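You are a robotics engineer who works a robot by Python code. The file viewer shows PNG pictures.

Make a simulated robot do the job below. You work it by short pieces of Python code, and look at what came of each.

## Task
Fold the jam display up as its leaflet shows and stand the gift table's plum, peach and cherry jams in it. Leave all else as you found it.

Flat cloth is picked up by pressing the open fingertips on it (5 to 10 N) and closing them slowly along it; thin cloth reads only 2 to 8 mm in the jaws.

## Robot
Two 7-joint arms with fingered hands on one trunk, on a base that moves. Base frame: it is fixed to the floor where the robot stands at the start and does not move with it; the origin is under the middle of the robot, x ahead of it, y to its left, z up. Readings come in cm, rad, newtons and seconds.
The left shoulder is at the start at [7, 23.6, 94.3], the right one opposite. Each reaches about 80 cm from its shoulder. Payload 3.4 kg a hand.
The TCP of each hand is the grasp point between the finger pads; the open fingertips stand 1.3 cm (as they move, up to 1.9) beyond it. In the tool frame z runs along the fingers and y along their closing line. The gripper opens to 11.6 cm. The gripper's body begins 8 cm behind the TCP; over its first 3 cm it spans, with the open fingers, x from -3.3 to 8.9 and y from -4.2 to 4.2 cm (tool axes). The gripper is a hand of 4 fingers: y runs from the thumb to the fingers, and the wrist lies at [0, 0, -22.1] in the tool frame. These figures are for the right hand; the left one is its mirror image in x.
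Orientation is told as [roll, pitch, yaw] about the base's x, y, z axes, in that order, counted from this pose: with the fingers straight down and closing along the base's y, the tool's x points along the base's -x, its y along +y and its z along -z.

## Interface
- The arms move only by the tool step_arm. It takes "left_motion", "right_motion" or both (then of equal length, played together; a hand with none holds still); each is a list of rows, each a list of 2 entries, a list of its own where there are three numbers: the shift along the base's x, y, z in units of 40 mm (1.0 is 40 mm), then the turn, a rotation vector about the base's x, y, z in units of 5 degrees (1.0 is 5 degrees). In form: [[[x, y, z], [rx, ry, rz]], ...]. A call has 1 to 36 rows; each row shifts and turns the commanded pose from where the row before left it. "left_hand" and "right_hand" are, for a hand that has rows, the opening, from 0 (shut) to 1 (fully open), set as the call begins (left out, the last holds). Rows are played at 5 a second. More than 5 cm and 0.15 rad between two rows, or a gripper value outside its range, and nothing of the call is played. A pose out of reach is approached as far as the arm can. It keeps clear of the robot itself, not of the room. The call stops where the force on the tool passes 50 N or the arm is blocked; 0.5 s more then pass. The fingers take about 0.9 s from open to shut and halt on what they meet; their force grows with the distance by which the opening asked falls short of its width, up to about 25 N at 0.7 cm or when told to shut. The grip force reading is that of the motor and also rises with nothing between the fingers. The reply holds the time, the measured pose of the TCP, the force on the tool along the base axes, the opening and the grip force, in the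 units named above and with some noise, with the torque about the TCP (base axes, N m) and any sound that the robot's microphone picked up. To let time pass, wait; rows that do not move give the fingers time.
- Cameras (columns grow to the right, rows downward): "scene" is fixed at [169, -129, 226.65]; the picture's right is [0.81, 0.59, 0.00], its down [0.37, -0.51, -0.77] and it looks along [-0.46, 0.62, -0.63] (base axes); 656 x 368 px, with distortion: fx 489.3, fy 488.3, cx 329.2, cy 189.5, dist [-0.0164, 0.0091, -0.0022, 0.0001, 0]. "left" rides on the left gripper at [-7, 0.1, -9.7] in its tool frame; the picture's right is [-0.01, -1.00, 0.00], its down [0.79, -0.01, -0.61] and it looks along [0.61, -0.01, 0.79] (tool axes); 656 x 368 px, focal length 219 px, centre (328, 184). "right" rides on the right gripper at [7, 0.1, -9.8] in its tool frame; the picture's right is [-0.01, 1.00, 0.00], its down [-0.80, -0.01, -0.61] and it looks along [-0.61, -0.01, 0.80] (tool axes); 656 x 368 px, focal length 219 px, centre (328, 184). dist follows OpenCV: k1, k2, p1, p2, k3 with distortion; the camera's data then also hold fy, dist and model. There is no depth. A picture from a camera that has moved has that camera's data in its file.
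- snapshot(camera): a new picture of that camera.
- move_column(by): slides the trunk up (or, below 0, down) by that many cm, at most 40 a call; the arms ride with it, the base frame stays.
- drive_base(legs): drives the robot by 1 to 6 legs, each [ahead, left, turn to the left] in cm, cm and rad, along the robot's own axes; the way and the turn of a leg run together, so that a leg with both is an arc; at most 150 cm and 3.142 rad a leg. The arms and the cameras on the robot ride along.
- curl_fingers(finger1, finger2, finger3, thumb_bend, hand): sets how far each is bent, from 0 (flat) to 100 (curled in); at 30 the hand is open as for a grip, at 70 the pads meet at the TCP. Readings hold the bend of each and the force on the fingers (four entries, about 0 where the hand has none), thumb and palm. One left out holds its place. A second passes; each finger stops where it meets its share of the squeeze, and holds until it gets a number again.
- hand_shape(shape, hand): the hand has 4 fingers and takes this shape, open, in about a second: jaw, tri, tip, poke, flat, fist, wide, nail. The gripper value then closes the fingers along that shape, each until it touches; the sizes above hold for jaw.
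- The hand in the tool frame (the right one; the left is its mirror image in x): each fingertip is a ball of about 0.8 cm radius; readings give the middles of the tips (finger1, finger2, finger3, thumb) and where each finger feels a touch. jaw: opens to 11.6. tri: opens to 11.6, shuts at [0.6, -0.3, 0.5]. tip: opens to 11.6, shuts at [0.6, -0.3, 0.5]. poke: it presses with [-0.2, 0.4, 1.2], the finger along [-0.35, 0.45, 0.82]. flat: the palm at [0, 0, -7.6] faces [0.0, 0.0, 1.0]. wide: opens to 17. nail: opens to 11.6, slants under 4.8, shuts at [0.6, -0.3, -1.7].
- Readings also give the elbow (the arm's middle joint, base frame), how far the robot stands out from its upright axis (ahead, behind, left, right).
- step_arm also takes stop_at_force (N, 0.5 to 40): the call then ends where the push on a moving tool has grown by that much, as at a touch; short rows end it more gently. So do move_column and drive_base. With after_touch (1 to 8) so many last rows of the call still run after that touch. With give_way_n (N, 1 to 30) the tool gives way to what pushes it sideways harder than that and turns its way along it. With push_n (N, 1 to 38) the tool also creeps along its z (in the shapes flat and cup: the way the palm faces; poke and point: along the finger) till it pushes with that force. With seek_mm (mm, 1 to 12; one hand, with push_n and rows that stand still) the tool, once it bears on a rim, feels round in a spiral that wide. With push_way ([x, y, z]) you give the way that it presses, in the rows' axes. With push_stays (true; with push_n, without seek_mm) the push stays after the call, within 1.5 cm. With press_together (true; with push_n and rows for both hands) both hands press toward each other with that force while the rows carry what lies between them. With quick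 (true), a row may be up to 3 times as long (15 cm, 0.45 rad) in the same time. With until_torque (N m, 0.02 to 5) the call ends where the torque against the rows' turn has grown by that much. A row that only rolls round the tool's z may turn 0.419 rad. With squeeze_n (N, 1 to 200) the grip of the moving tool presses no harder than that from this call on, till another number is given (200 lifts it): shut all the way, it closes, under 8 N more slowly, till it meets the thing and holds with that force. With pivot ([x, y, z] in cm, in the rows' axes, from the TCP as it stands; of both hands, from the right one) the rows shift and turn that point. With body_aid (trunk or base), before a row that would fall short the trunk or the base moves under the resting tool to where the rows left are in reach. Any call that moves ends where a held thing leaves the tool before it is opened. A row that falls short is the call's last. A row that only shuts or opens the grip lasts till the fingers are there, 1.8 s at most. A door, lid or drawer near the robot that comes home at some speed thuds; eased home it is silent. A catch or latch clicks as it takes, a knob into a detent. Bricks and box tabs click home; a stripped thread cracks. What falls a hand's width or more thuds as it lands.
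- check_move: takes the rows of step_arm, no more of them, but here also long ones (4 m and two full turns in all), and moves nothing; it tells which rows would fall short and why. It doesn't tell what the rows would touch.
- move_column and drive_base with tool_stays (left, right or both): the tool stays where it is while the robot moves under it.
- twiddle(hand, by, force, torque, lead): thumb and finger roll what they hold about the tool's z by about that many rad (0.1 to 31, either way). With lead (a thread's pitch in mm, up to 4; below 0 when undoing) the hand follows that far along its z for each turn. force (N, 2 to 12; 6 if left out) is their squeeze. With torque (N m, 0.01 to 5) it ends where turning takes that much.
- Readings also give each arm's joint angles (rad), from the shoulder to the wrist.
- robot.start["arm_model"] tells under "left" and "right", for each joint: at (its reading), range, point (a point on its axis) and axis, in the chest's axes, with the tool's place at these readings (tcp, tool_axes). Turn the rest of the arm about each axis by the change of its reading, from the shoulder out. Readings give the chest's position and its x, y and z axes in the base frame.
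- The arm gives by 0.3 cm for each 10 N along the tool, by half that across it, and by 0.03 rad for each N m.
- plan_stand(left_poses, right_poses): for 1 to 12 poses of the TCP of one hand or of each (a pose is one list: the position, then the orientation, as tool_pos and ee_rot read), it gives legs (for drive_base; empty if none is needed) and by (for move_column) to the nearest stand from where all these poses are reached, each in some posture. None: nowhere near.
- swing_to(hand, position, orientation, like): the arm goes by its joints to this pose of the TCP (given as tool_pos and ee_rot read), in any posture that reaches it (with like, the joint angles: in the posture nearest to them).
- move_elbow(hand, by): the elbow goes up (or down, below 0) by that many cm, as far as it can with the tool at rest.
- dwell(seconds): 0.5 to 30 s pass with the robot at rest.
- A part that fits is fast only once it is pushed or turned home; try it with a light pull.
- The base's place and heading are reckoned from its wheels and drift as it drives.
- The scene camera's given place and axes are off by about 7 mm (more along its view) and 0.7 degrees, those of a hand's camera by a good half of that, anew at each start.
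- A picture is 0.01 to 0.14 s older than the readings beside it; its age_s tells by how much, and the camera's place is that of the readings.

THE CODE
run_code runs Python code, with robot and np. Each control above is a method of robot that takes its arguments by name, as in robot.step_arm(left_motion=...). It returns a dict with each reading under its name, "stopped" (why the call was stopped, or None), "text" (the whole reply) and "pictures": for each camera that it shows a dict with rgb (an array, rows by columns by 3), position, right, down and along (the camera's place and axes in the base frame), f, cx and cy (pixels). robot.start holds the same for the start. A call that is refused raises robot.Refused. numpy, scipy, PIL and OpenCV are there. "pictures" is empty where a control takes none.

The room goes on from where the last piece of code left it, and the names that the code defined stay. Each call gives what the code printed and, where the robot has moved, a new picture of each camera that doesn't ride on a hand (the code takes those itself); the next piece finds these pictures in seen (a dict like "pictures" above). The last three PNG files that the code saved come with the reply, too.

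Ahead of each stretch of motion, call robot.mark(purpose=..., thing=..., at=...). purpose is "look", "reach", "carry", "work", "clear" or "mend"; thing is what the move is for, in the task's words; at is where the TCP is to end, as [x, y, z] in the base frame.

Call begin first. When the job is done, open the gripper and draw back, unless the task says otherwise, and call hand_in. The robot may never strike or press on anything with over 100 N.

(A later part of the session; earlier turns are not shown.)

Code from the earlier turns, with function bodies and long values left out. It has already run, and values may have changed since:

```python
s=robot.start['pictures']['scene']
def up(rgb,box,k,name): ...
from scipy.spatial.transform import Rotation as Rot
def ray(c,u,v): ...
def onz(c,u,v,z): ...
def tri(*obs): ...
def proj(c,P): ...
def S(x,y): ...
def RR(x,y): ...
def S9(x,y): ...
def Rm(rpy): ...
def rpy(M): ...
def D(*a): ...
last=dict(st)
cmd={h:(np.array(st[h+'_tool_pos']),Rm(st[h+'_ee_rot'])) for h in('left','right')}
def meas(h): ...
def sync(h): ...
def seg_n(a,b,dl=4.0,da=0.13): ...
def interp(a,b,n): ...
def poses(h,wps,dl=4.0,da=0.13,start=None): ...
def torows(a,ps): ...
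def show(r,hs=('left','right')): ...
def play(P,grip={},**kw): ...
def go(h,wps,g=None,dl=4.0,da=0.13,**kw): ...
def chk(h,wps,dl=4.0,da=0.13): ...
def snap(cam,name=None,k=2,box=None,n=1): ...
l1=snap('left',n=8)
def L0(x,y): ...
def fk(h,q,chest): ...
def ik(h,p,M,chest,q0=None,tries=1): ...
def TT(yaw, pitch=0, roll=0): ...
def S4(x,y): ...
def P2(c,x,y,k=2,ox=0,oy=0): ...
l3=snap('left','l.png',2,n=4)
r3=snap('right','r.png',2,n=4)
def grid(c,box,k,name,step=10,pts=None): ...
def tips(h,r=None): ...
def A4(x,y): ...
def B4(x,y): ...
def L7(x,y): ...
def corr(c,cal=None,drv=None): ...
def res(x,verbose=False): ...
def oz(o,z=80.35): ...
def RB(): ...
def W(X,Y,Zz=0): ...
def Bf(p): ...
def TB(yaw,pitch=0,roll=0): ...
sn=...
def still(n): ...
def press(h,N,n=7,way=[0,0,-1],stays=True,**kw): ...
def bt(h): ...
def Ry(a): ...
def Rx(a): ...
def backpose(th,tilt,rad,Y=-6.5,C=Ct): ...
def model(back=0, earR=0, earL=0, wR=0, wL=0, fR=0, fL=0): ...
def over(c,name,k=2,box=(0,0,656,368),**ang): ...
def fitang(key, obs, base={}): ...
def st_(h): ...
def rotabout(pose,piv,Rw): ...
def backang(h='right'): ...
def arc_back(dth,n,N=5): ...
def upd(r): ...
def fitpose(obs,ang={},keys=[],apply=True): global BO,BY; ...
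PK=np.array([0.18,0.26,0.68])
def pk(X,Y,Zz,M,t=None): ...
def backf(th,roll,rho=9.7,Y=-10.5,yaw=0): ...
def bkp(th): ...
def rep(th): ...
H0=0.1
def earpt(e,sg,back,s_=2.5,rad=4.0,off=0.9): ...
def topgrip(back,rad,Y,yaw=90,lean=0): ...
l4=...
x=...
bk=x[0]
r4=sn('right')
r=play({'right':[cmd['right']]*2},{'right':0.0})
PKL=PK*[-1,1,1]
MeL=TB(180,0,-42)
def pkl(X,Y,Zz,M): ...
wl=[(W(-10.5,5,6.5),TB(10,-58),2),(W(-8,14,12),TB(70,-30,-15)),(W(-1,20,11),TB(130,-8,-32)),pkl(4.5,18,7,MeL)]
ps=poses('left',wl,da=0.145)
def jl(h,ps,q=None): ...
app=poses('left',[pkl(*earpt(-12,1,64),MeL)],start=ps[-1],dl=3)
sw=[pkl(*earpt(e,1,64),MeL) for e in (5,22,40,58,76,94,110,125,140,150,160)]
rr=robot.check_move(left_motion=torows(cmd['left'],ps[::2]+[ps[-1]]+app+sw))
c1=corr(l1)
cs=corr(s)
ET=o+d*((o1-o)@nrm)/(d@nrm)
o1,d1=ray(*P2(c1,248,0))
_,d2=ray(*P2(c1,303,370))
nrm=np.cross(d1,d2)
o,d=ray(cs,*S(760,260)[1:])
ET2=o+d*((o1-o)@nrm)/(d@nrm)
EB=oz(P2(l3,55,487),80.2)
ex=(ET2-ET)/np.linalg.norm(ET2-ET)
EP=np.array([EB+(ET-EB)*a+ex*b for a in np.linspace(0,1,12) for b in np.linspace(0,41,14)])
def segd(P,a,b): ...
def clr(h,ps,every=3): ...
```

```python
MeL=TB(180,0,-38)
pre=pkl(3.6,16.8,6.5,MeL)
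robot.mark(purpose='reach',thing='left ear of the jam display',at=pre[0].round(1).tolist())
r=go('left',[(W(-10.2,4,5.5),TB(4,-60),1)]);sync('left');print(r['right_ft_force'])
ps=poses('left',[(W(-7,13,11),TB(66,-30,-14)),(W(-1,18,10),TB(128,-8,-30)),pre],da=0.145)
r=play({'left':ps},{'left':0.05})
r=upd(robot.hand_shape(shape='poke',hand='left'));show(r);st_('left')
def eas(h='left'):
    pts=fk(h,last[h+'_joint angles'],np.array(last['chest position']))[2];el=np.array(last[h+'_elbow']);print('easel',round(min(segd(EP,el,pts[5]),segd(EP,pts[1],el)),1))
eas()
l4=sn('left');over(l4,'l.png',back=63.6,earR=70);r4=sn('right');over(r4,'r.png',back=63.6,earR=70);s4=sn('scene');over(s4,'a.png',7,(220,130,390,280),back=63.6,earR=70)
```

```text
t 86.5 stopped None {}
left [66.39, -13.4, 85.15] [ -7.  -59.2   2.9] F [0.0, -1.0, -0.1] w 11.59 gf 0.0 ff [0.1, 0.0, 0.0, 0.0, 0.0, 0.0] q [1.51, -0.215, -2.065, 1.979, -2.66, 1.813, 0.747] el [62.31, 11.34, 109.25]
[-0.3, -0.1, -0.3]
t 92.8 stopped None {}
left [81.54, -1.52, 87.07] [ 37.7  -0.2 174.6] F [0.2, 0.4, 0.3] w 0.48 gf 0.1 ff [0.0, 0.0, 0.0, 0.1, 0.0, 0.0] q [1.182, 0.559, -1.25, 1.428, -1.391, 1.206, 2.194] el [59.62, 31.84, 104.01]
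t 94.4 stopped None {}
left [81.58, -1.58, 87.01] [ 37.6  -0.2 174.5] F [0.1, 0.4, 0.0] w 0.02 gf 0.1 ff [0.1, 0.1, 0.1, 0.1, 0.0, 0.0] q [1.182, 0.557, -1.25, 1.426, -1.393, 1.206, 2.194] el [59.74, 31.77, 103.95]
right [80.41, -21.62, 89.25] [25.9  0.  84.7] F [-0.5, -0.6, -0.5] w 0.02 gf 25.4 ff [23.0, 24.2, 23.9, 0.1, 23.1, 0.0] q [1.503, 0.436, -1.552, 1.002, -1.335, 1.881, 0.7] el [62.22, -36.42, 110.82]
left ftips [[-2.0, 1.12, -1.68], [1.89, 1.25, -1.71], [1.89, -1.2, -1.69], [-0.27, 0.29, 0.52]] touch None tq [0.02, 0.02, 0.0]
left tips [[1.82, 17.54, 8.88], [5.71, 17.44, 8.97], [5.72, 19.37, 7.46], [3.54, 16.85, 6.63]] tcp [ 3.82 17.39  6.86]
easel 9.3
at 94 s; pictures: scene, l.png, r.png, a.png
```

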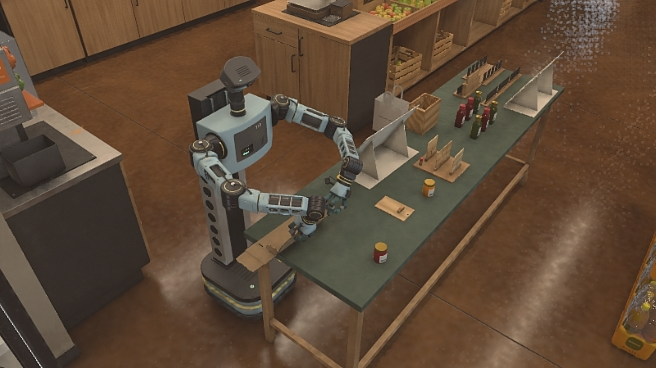

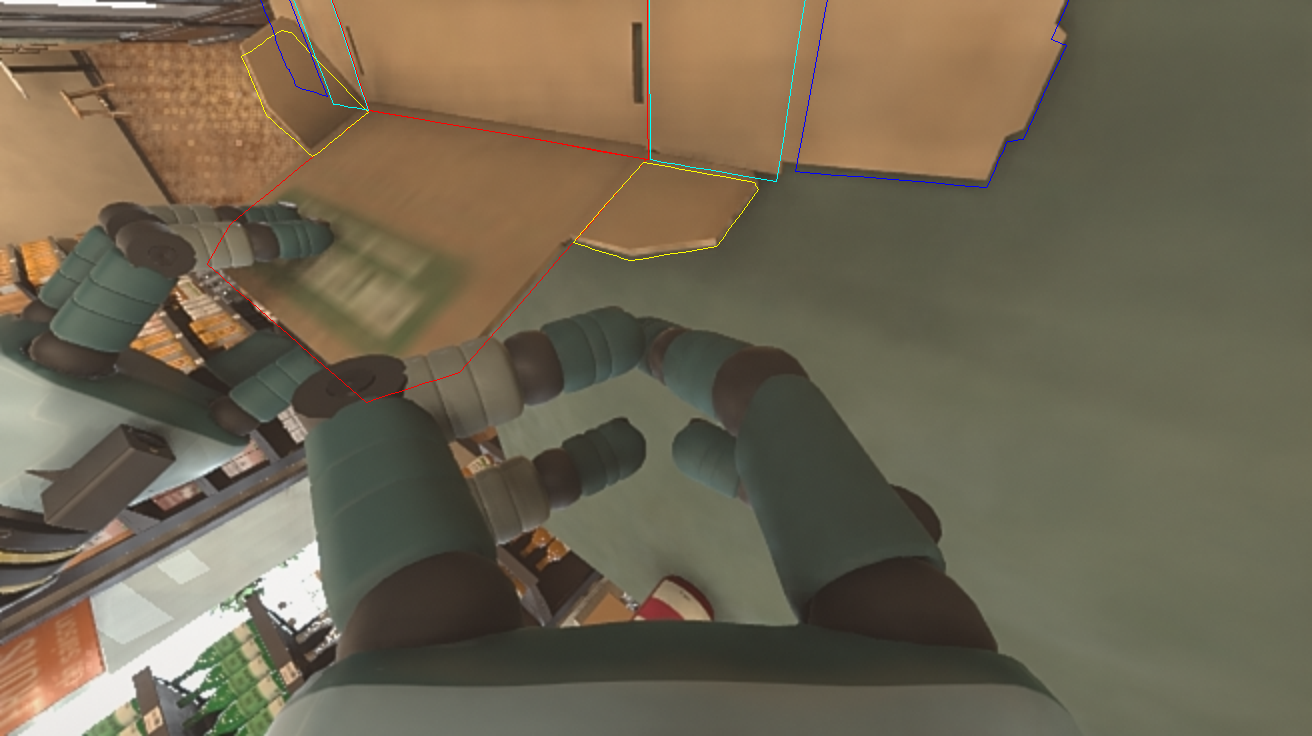

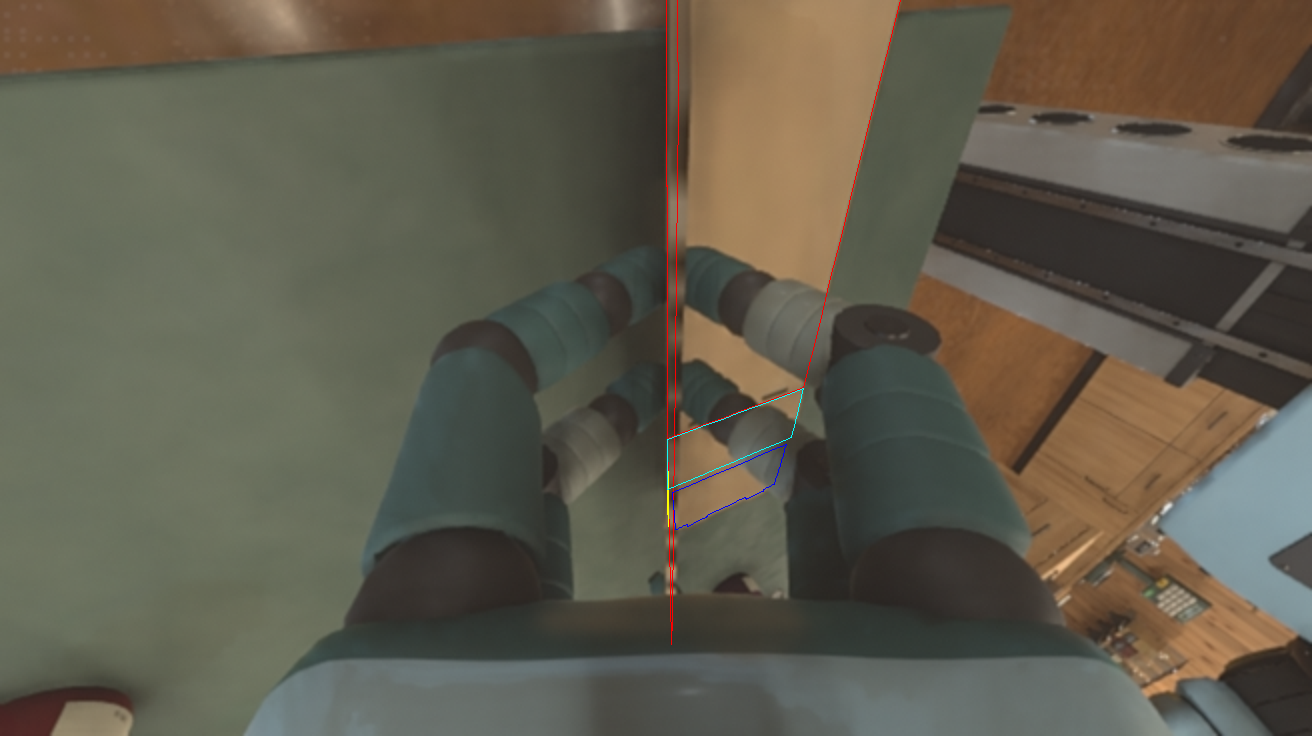

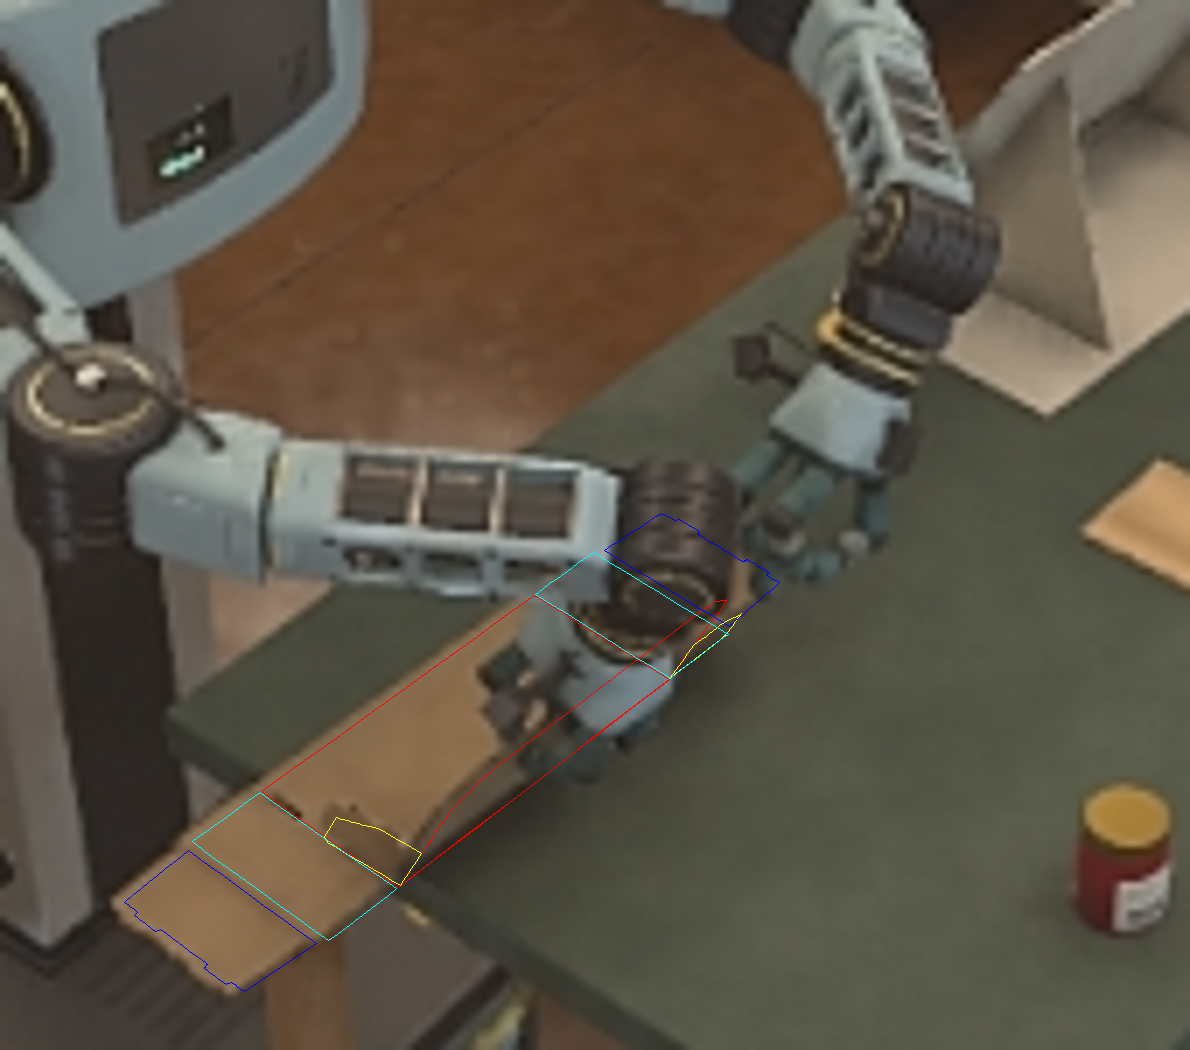

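```python
sync('left');sync('right')
def holdrot(h,dth,n):
    piv=W(-0.2,0,H0);return [rotabout(cmd[h],piv,RB()@Ry(-dth*k/n)@RB().T) for k in range(1,n+1)]
ps=holdrot('right',17,4)
robot.mark(purpose='work',thing='back panel of the jam display (hold it up)',at=ps[-1][0].round(1).tolist())
r=play({'right':ps});st_('right')
r=press('right',14,n=4);st_('right')
l4=sn('left');over(l4,'l.png',back=80,earR=70);r4=sn('right');over(r4,'r.png',back=80,earR=70)
```

```text
t 96.5 stopped None {}
right [77.46, -21.52, 90.13] [ 9.   0.1 84.7] F [0.0, 1.3, -0.6] w 0.02 gf 24.9 ff [23.4, 24.1, 24.5, 0.1, 22.7, 0.0] q [1.539, 0.721, -1.534, 1.6, -1.466, 1.672, 0.983] el [59.25, -43.63, 111.84]
right ftips [[1.92, 0.65, 0.43], [-1.92, 0.53, 0.39], [-1.89, -0.67, 0.36], [1.98, -0.57, 0.44]] touch [[1.96, 0.18, 0.44], [-1.89, 0.12, 0.43], [-1.98, -0.15, 0.39], [1.91, -0.26, 0.41]] tq [-0.05, 0.05, -0.03]
right tips [[0.84, -4.76, 9.66], [0.97, -0.92, 9.68], [2.16, -0.95, 9.52], [2.05, -4.82, 9.46]] tcp [ 1.55 -2.84  9.98]
t 97.6 stopped None {}
right [77.54, -21.56, 90.07] [ 8.8 -0.2 84.7] F [2.3, -1.3, 14.5] w 0.01 gf 24.4 ff [25.8, 26.1, 26.2, 0.0, 25.7, 0.0] q [1.534, 0.721, -1.534, 1.593, -1.471, 1.667, 0.976] el [58.74, -43.37, 111.66]
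right ftips [[1.92, 0.65, 0.43], [-1.92, 0.53, 0.39], [-1.89, -0.67, 0.36], [1.98, -0.57, 0.44]] touch [[1.82, 0.05, 0.44], [-1.85, 0.22, 0.4], [-1.96, -0.13, 0.42], [1.85, -0.2, 0.34]] tq [-0.02, 0.04, 0.0]
right tips [[0.93, -4.79, 9.59], [1.05, -0.95, 9.62], [2.24, -0.98, 9.47], [2.13, -4.85, 9.39]] tcp [ 1.64 -2.87  9.92]
at 98 s; pictures: scene, l.png, r.png
```

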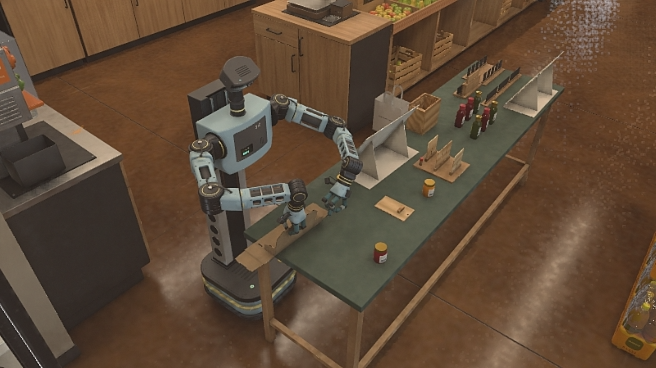

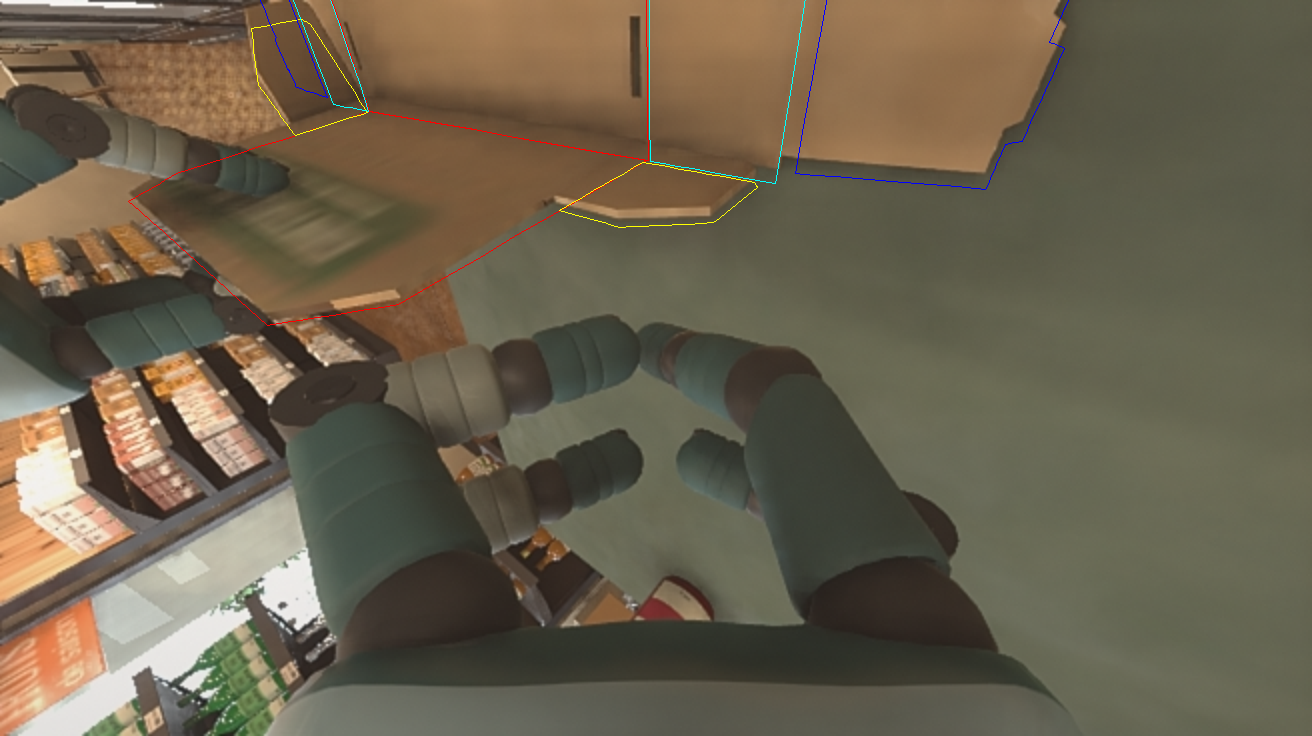

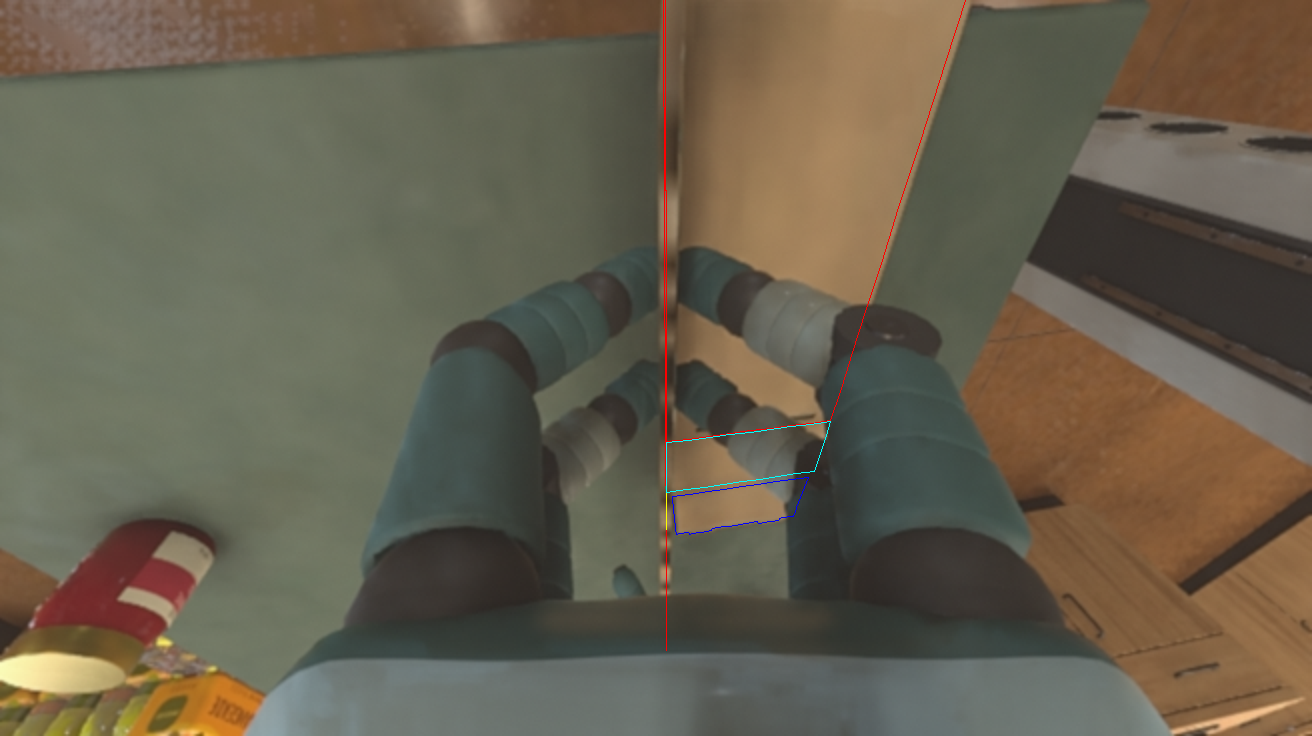

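```python
x=fitpose([(P2(l4,986,173),'flapL',1),(P2(l4,620,210),'earL',2),(P2(l4,710,207),'earL',3),(P2(l4,397,293),'back',4),(P2(l4,365,101),'base',0),(P2(r4,967,0),'base',3)][:5],{'back':80},['back'],apply=False)
BO=W(-0.3,-0.05,0);bk=79.5
PKL=np.array([-0.15,0.1,0.58])
app=poses('left',[pkl(*earpt(-14,1,bk),MeL)],dl=2.5);sw=[pkl(*earpt(e,1,bk),MeL) for e in (5,22,40,58,76,94,110,125,138)]
robot.mark(purpose='work',thing='left ear of the jam display',at=sw[-1][0].round(1).tolist())
r=play({'left':app+sw});st_('left');print(r['right_ft_force'])
if np.linalg.norm(r['left_ft_force'])<4:
    r=play({'left':[pkl(*earpt(e,1,bk),MeL) for e in (146,153,159,164)]},stop_at_force=3);st_('left')
l4=sn('left');over(l4,'l.png',back=bk,earR=70,earL=160)
```

```text
fit [-5.500e-01 -6.000e-02 -3.200e-01  7.889e+01] {'back': np.float64(78.9)} res [ 0.9 -0.9 -1.7  1.9  0.6  0.7 -1.7  0.2 -0.1 -0.6] [ 75.63 -18.61  80.15] -5.6
t 100.9 stopped None {}
left [74.08, -8.82, 83.79] [3.810e+01 1.000e-01 1.745e+02] F [-0.9, 0.5, -0.8] w 0.02 gf 0.0 ff [0.0, 0.6, 0.0, 0.1, 0.7, 0.0] q [1.101, 0.515, -1.347, 1.677, -1.59, 1.038, 2.478] el [59.22, 30.54, 101.49]
left ftips [[-1.92, 1.25, -2.11], [1.87, 1.2, -2.16], [1.91, -1.31, -2.08], [-0.11, 0.07, 0.62]] touch [None, [1.75, 0.84, -1.27], None, [0.6, -0.22, 1.29]] tq [-0.01, -0.02, 0.0]
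left tips [[-4.61, 9.87, 6.07], [-0.82, 9.93, 6.08], [-0.77, 11.85, 4.47], [-2.79, 9.11, 3.2]] tcp [-2.68  9.54  3.64]
[2.7, 0.0, 13.1]
t 102.0 stopped stopped in row 3 (left hand): the force on the tool changed by as much as was asked; the commanded pose now lies on the row's line, as far along as the tool got {}
left [74.24, -9.11, 83.67] [ 38.3   0.3 174.6] F [-0.8, 0.5, 1.4] w 0.02 gf 0.1 ff [0.1, 1.4, 0.0, 0.1, 0.0, 0.1] q [1.101, 0.504, -1.347, 1.665, -1.593, 1.035, 2.478] el [59.3, 30.28, 101.83]
left ftips [[-1.92, 1.25, -2.11], [1.88, 1.22, -2.07], [1.91, -1.31, -2.08], [-0.18, 0.06, 0.5]] touch [None, [1.83, 1.04, -1.25], None, None] tq [-0.04, -0.06, 0.0]
left tips [[-4.43, 9.6, 5.94], [-0.63, 9.59, 5.91], [-0.59, 11.58, 4.35], [-2.68, 8.91, 3.16]] tcp [-2.5   9.27  3.52]
at 102 s; pictures: scene, l.png
```

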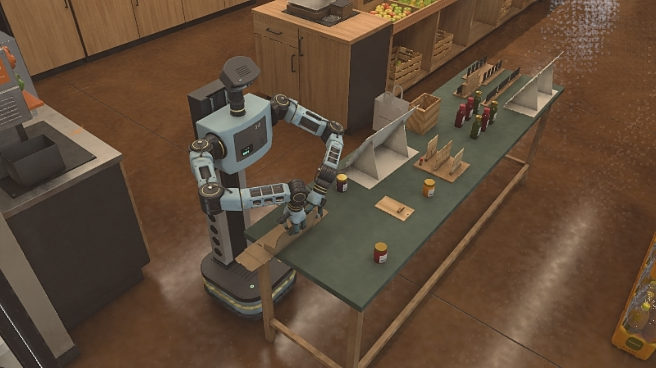

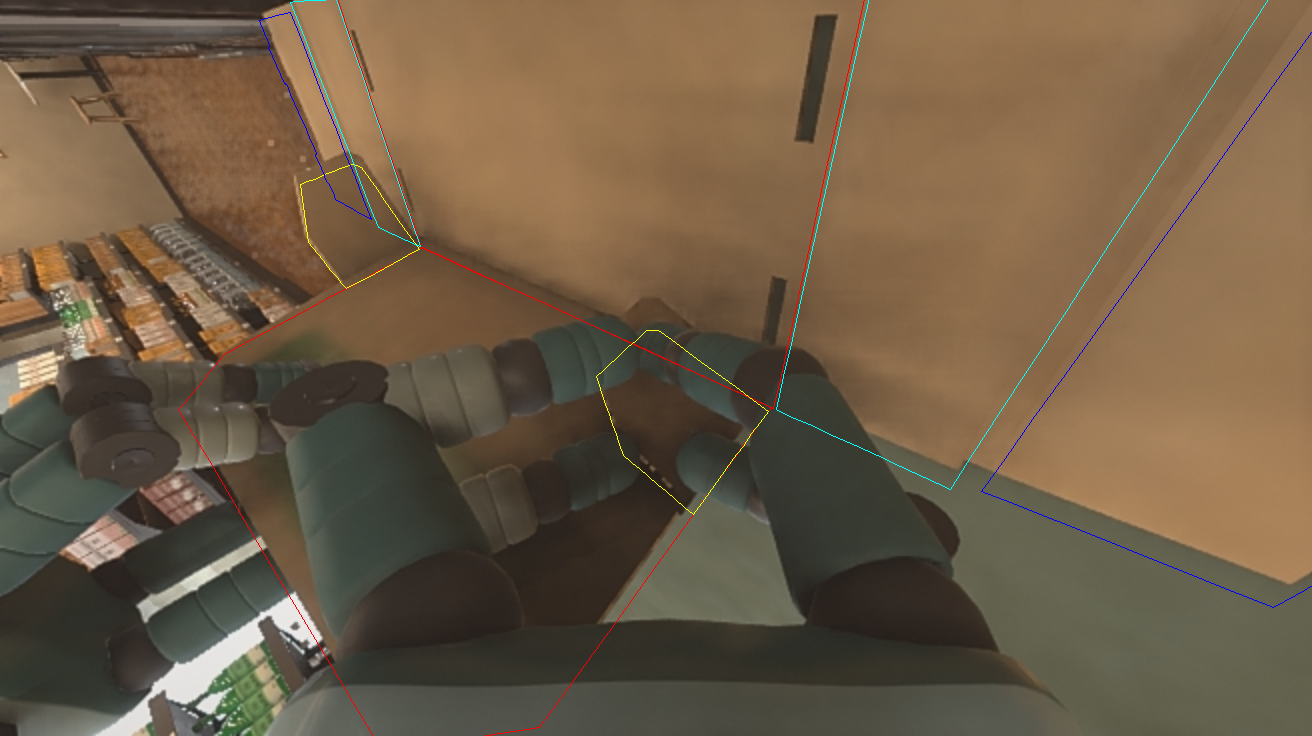

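```python
sync('left')
ret=[pkl(*(earpt(e,1,bk)+[0,0,dz]),MeL) for e,dz in ((132,.3),(110,.5),(85,.8),(60,1.5))]
ret+=poses('left',[(W(-4.8,22,9),TB(180,0,-44))],start=ret[-1],dl=3)
robot.mark(purpose='reach',thing='left side wall of the jam display',at=W(-4.8,22,4).round(1).tolist())
r=play({'left':ret})
r=upd(robot.hand_shape(shape='jaw',hand='left'));show(r);st_('left');eas()
l4=sn('left');over(l4,'l.png',back=bk,earR=70,earL=66)
# finger joints in the tool frame from the right camera's pictures
p_,M_=meas('right');r4=sn('right')
def intool(x,y,xp=1.9):
    o,d=ray(*P2(r4,x,y));o=(o-p_)@M_;d=d@M_;return (o+d*(xp-o[0])/d[0]).round(2)
for n,pp in dict(w32=[(588,277),(545,305),(418,370),(445,590),(762,277),(812,305),(945,365)],w0=[(640,275),(603,303),(485,360),(455,595)],w116=[(420,280),(410,312),(368,395)]).items(): print(n,[intool(*q)[1:].tolist() for q in pp])
TE=[np.array([77.075,-8.999,80])+Rot.from_euler('z',np.radians(-4.05)).as_matrix()@[a,b,0] for a,b in((21.4,-18.8),(-20.6,-19.5))];print(Bf(np.array(TE)).round(2),Bf([72.07,20.97,87.43]).round(1))
```

```text
t 104.1 stopped None {}
left [72.92, 3.77, 89.12] [ 43.9   0.2 174.9] F [0.6, -0.1, 0.0] w 0.02 gf 0.1 ff [0.0, 0.1, 0.0, 0.0, 0.0, 0.1] q [1.033, 0.953, -1.161, 1.897, -1.29, 1.107, 2.224] el [52.53, 40.44, 104.43]
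t 105.0 stopped None {}
left [72.93, 3.78, 89.17] [4.40e+01 1.00e-01 1.75e+02] F [0.2, -0.9, 0.5] w 11.57 gf 0.0 ff [0.0, 0.1, 0.0, 0.1, 0.0, 0.1] q [1.035, 0.953, -1.159, 1.895, -1.286, 1.107, 2.225] el [52.53, 40.44, 104.43]
right [77.45, -21.45, 89.99] [ 8.9 -0.1 84.7] F [2.2, -0.8, 13.6] w 0.05 gf 25.2 ff [25.7, 26.0, 26.2, 0.0, 25.1, 0.0] q [1.532, 0.721, -1.536, 1.593, -1.473, 1.667, 0.974] el [58.89, -43.5, 112.01]
left ftips [[-1.92, 6.38, 0.63], [1.85, 6.36, 0.49], [1.87, -6.38, 0.53], [-1.63, -6.42, 0.54]] touch None tq [0.0, -0.03, 0.01]
left tips [[-6.89, 16.95, 13.0], [-3.12, 17.08, 13.09], [-3.13, 26.21, 4.21], [-6.63, 26.22, 4.17]] tcp [-4.99 21.98  9.02]
easel 9.2
w32 [[-2.31, 1.05], [-3.18, -0.46], [-5.22, -3.0], [-3.02, -7.37], [2.39, 0.86], [3.3, -0.68], [5.21, -3.11]]
w0 [[-0.89, 1.11], [-1.76, -0.41], [-3.97, -2.7], [-2.87, -7.43]]
w116 [[-6.91, 1.04], [-6.41, -0.69], [-5.84, -3.74]]
[[ 22.12  -8.69  -0.15]
 [-19.86 -10.3   -0.15]] [-7.4 39.   7.3]
at 105 s; pictures: scene, l.png
```

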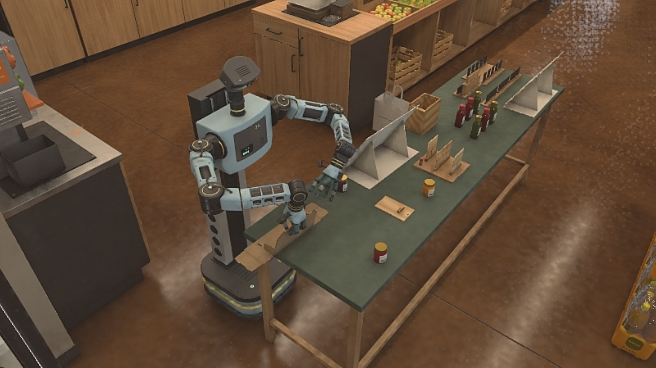

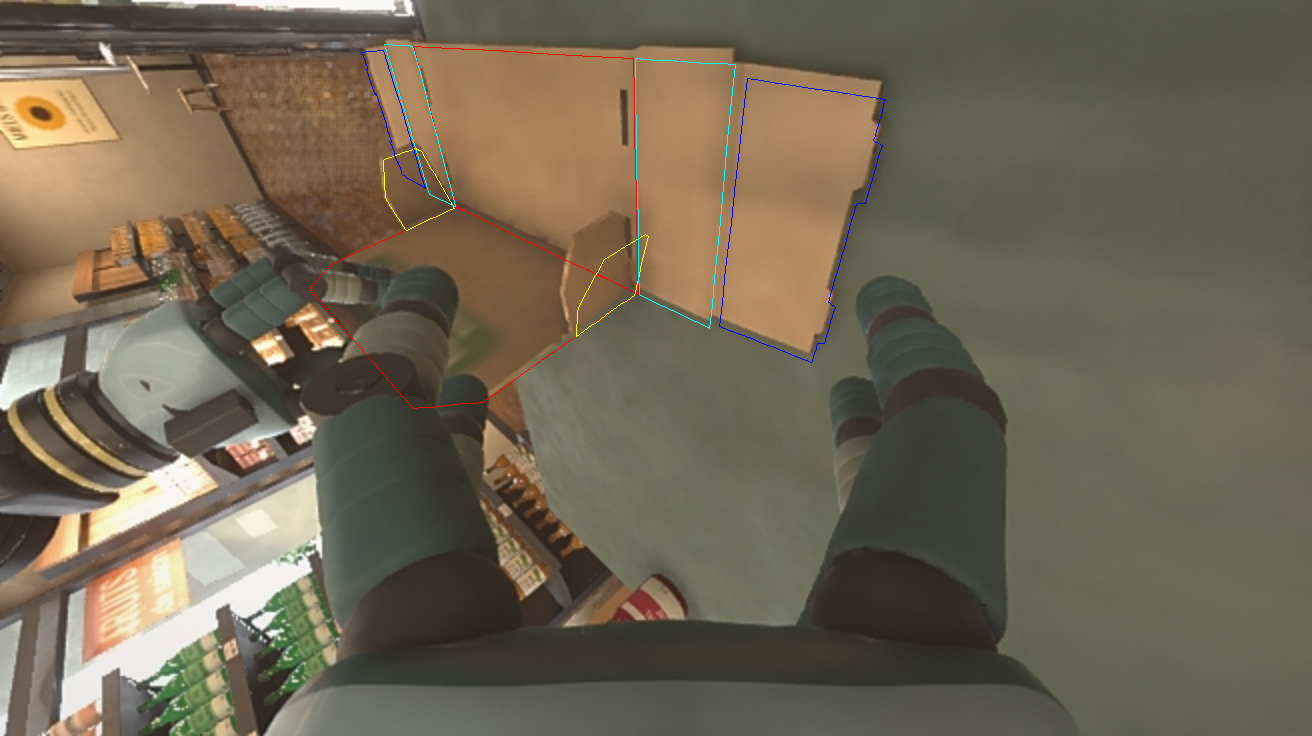

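```python
x=fitpose([(P2(l4,808,353),'flapL',1),(P2(l4,881,81),'flapL',10),(P2(l4,734,48),'wallL',2),(P2(l4,387,40),'wallR',2),(P2(l4,573,235),'earL',3),(P2(l4,562,289),'earL',2),(P2(l4,612,211),'earL',5),(P2(l4,492,394),'back',4)],{'back':80,'earL':100,'wL':0},['back','earL','wL'])
over(l4,'l.png',back=x[3],earL=x[4],wL=x[5],earR=70)
print(Bf(last['right_tool_pos']))
```

```text
fit [-3.700e-01  1.000e-02  3.700e-01  7.732e+01  8.996e+01  1.800e+00] {'back': np.float64(77.3), 'earL': np.float64(90.0), 'wL': np.float64(1.8)} res [ 0.8  1.3  0.9 -0.9 -1.4  0.1 -2.2 -0.  -1.8 -0.8 -0.5  1.1  2.1  0.1
 -4.6  3.1] [ 75.5  -18.56  80.15] -4.91
[ 2.18712375 -2.71606044  9.84      ]
at 105 s; pictures: l.png
```

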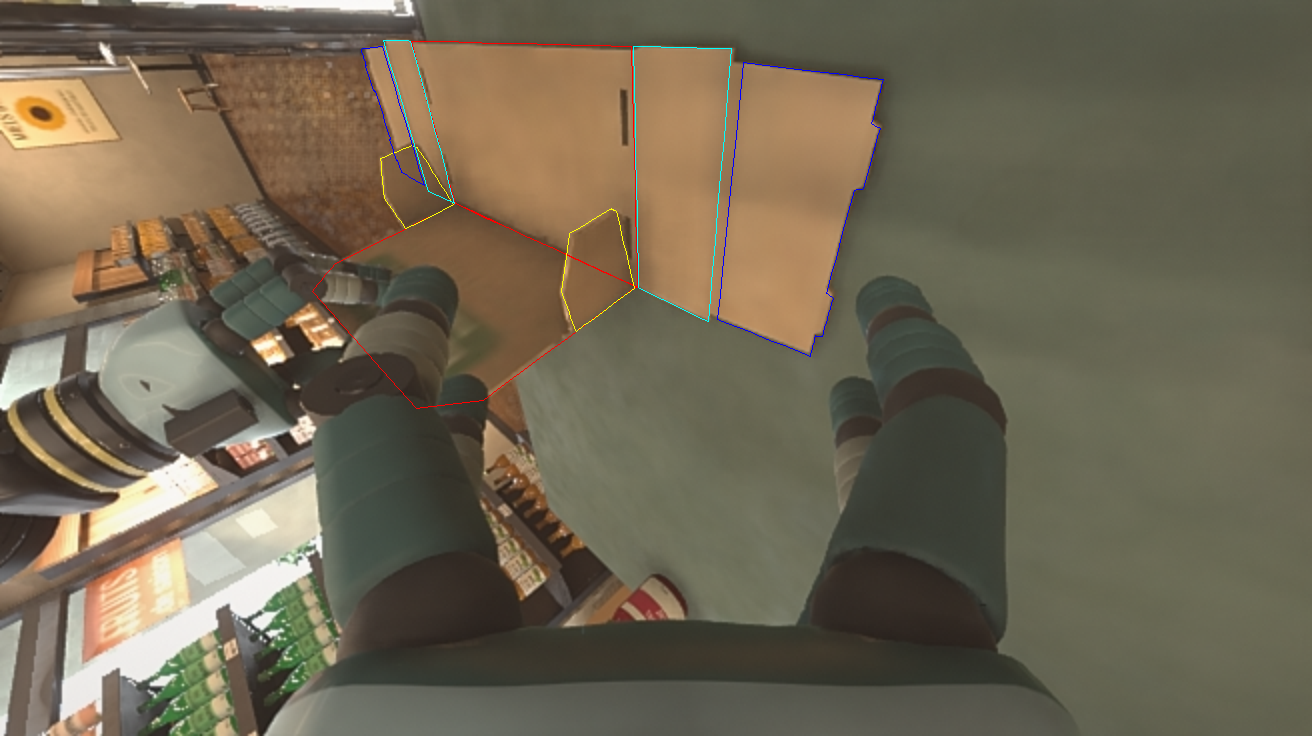

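```python
def jaw(sg,Lp,tau,w,X=-4.8,which='L'):
    # pose of the hand on side sg (+1 left, -1 right) whose outer/lower tips (L) or inner/upper tips (U) lie at Lp=(|Y|,z); tau: lean outward
    M=TB(180,0,-tau) if sg>0 else TB(0,0,tau)
    t=np.array([0,(-1 if which=='L' else 1)*(w/2+0.65),0.5])
    return (W(X,sg*Lp[0],Lp[1])-M@t,M)
sync('left');sync('right');HOLD0=cmd['right']
def rollhold(a,up=0.45,base=None):
    base=base or HOLD0
    ax=(TE[0]-TE[1])/np.linalg.norm(TE[0]-TE[1]);p,M=rotabout(base,TE[0],Rot.from_rotvec(ax*np.radians(a)).as_matrix());return (p+[0,0,up],M)
PL=poses('left',[jaw(1,(25.6,3.5),45,4.7)+(3,),jaw(1,(25,1.35),46,4.7)+(3,)])
PR=[rollhold(5*k/4,0.45*min(1,k/2)) for k in (1,2,3,4,4,4)]
rr=robot.check_move(left_motion=torows(cmd['left'],PL),right_motion=torows(cmd['right'],PR));print(rr['text'])
robot.mark(purpose='reach',thing='left side wall of the jam display',at=PL[-1][0].round(1).tolist())
r=play({'left':PL,'right':PR},{'left':4.7/11.6});st_('left');eas()
l4=sn('left');over(l4,'l.png',back=77,earL=90,earR=70);s4=sn('scene');over(s4,'a.png',7,(220,130,390,280),back=77,earL=90,earR=70)
```

```text
every row is in reach
left fingertips at the last pose, as now bent (base frame): [[70.5, 0.3, 88.2], [74.3, 0.1, 88.2], [75.0, 8.9, 79.0], [71.5, 9.1, 79.0]]
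right fingertips at the last pose, as now bent (base frame): [[76.5, -24.3, 90.0], [76.9, -20.5, 90.3], [78.1, -20.6, 90.1], [77.7, -24.4, 89.8]]
t 106.7 stopped None {}
left [72.84, 4.96, 83.86] [4.610e+01 1.000e-01 1.748e+02] F [0.1, 0.3, -0.2] w 4.8 gf 0.1 ff [0.0, 0.0, 0.0, 0.0, 0.1, 0.0] q [0.916, 0.967, -1.18, 1.829, -1.271, 1.028, 2.061] el [51.16, 40.92, 102.72]
right [77.4, -22.54, 90.62] [ 9.1 -4.8 84.8] F [0.3, 0.2, 3.3] w 0.04 gf 24.8 ff [25.5, 23.9, 25.0, 0.0, 24.1, 0.0] q [1.517, 0.792, -1.501, 1.621, -1.433, 1.632, 0.923] el [57.81, -44.82, 111.76]
left ftips [[-1.91, 3.2, 0.43], [1.88, 3.19, 0.46], [1.93, -3.09, 0.38], [-1.89, -3.13, 0.43]] touch None tq [0.01, 0.01, -0.01]
left tips [[-6.59, 20.68, 5.71], [-2.8, 20.65, 5.69], [-2.73, 25.06, 1.22], [-6.55, 25.07, 1.16]] tcp [-4.67 23.2   3.71]
easel 6.7
at 107 s; pictures: scene, l.png, a.png
```

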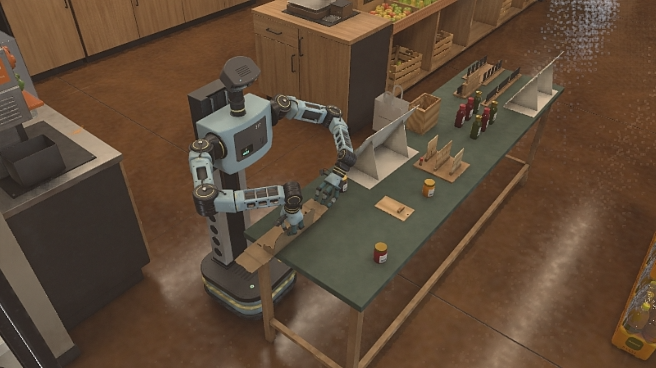

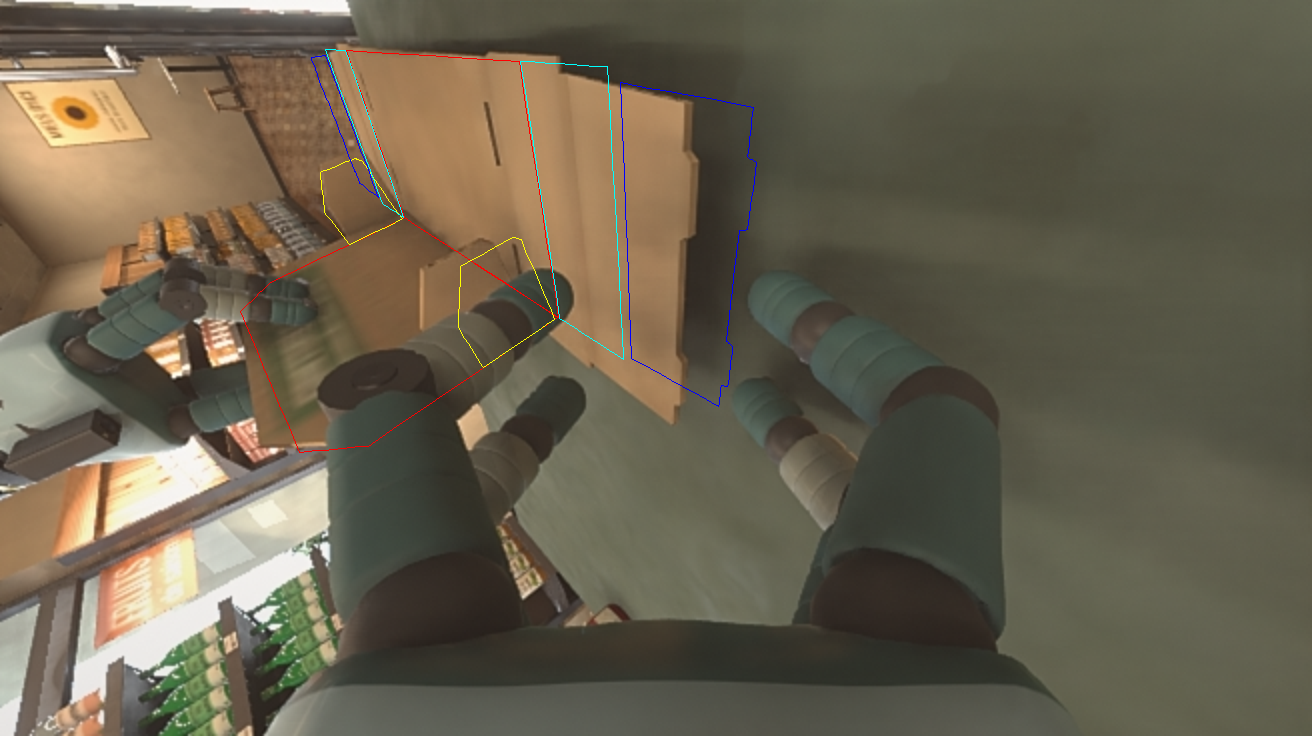

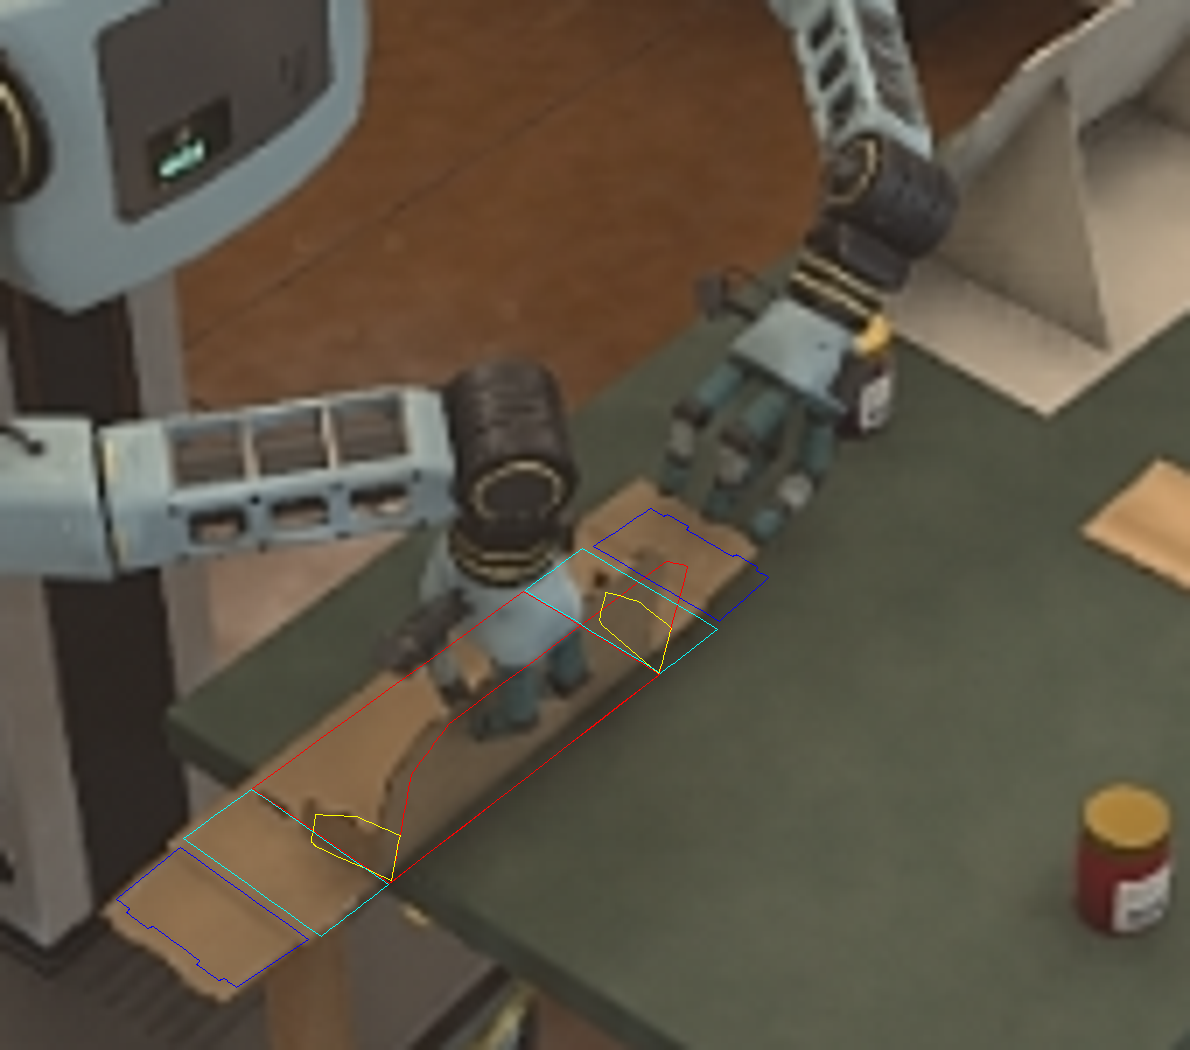

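```python
def wallpt(w,rho=9.5,off=1.05):
    a=np.radians(w);return (11.7+rho*np.cos(a)+off*np.sin(a),H0+rho*np.sin(a)-off*np.cos(a))
PL=poses('left',[jaw(1,(21.1,1.4),46,4.7)+(3,)])+[jaw(1,wallpt(w),46,4.7) for w in (16,18,20,22)]
PR=[cmd['right']]*3+[rollhold(a,u) for a,u in((3.7,.45),(2.2,.4),(1,.25),(0,0))]
robot.mark(purpose='work',thing='left side wall of the jam display',at=jaw(1,wallpt(86),46,4.7)[0].round(1).tolist())
r=play({'left':PL,'right':PR});st_('left')
r=press('right',15,n=2)
l4=sn('left');over(l4,'l.png',back=77,earL=90,earR=70,wL=22)
r=play({'left':[jaw(1,wallpt(w),46,4.7) for w in (30,39,48,57,66,74,80,86)]});st_('left');print(r['right_ft_force']);eas()
l5=sn('left');over(l5,'a.png',back=77,earL=90,earR=70,wL=86);r4=sn('right');over(r4,'r.png',back=77,earL=90,earR=70,wL=86)
```

```text
t 108.6 stopped None {}
left [72.53, 0.89, 85.32] [4.610e+01 1.000e-01 1.748e+02] F [0.6, 0.0, -0.3] w 4.76 gf 0.0 ff [0.0, 0.0, 0.8, 0.0, 0.3, 0.0] q [0.96, 0.88, -1.206, 1.861, -1.351, 1.005, 2.203] el [52.88, 38.82, 102.32]
right [77.56, -21.7, 89.97] [ 9.   0.1 84.7] F [3.3, -3.3, 14.3] w 0.14 gf 24.5 ff [24.9, 27.0, 26.3, 0.0, 24.6, 0.0] q [1.529, 0.719, -1.532, 1.59, -1.473, 1.67, 0.974] el [59.0, -43.24, 111.73]
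left ftips [[-1.93, 3.07, 0.41], [1.88, 3.19, 0.46], [1.84, -3.18, 0.47], [-1.88, -3.17, 0.45]] touch [None, None, [1.89, -2.64, 0.18], [-2.0, -2.48, 0.23]] tq [0.01, 0.02, 0.01]
left tips [[-6.57, 16.7, 7.09], [-2.76, 16.57, 7.15], [-2.78, 20.98, 2.56], [-6.5, 21.0, 2.57]] tcp [-4.63 19.12  5.17]
t 109.2 stopped None {}
right [77.58, -21.69, 89.96] [ 9.   0.1 84.7] F [2.2, -3.0, 14.5] w 0.12 gf 25.1 ff [24.2, 26.6, 26.2, 0.0, 24.0, 0.0] q [1.529, 0.719, -1.532, 1.59, -1.473, 1.67, 0.972] el [59.0, -43.24, 111.73]
t 111.3 stopped None {}
left [71.86, -6.57, 92.06] [4.57e+01 1.00e-01 1.75e+02] F [-0.2, 1.2, -0.1] w 4.71 gf 0.1 ff [0.0, 0.0, 0.7, 0.0, 0.1, 0.0] q [1.124, 0.695, -1.213, 1.899, -1.436, 1.052, 2.512] el [57.19, 35.05, 103.52]
left ftips [[-1.93, 3.07, 0.41], [1.88, 3.19, 0.46], [1.85, -3.13, 0.48], [-1.88, -3.17, 0.45]] touch [None, None, [1.87, -2.57, 0.99], None] tq [-0.02, 0.0, -0.01]
left tips [[-6.59, 9.2, 13.82], [-2.78, 9.07, 13.87], [-2.8, 13.47, 9.34], [-6.53, 13.52, 9.32]] tcp [-4.66 11.63 11.91]
[2.4, -2.3, 13.5]
easel 13.5
at 111 s; pictures: scene, l.png, a.png, r.png
```

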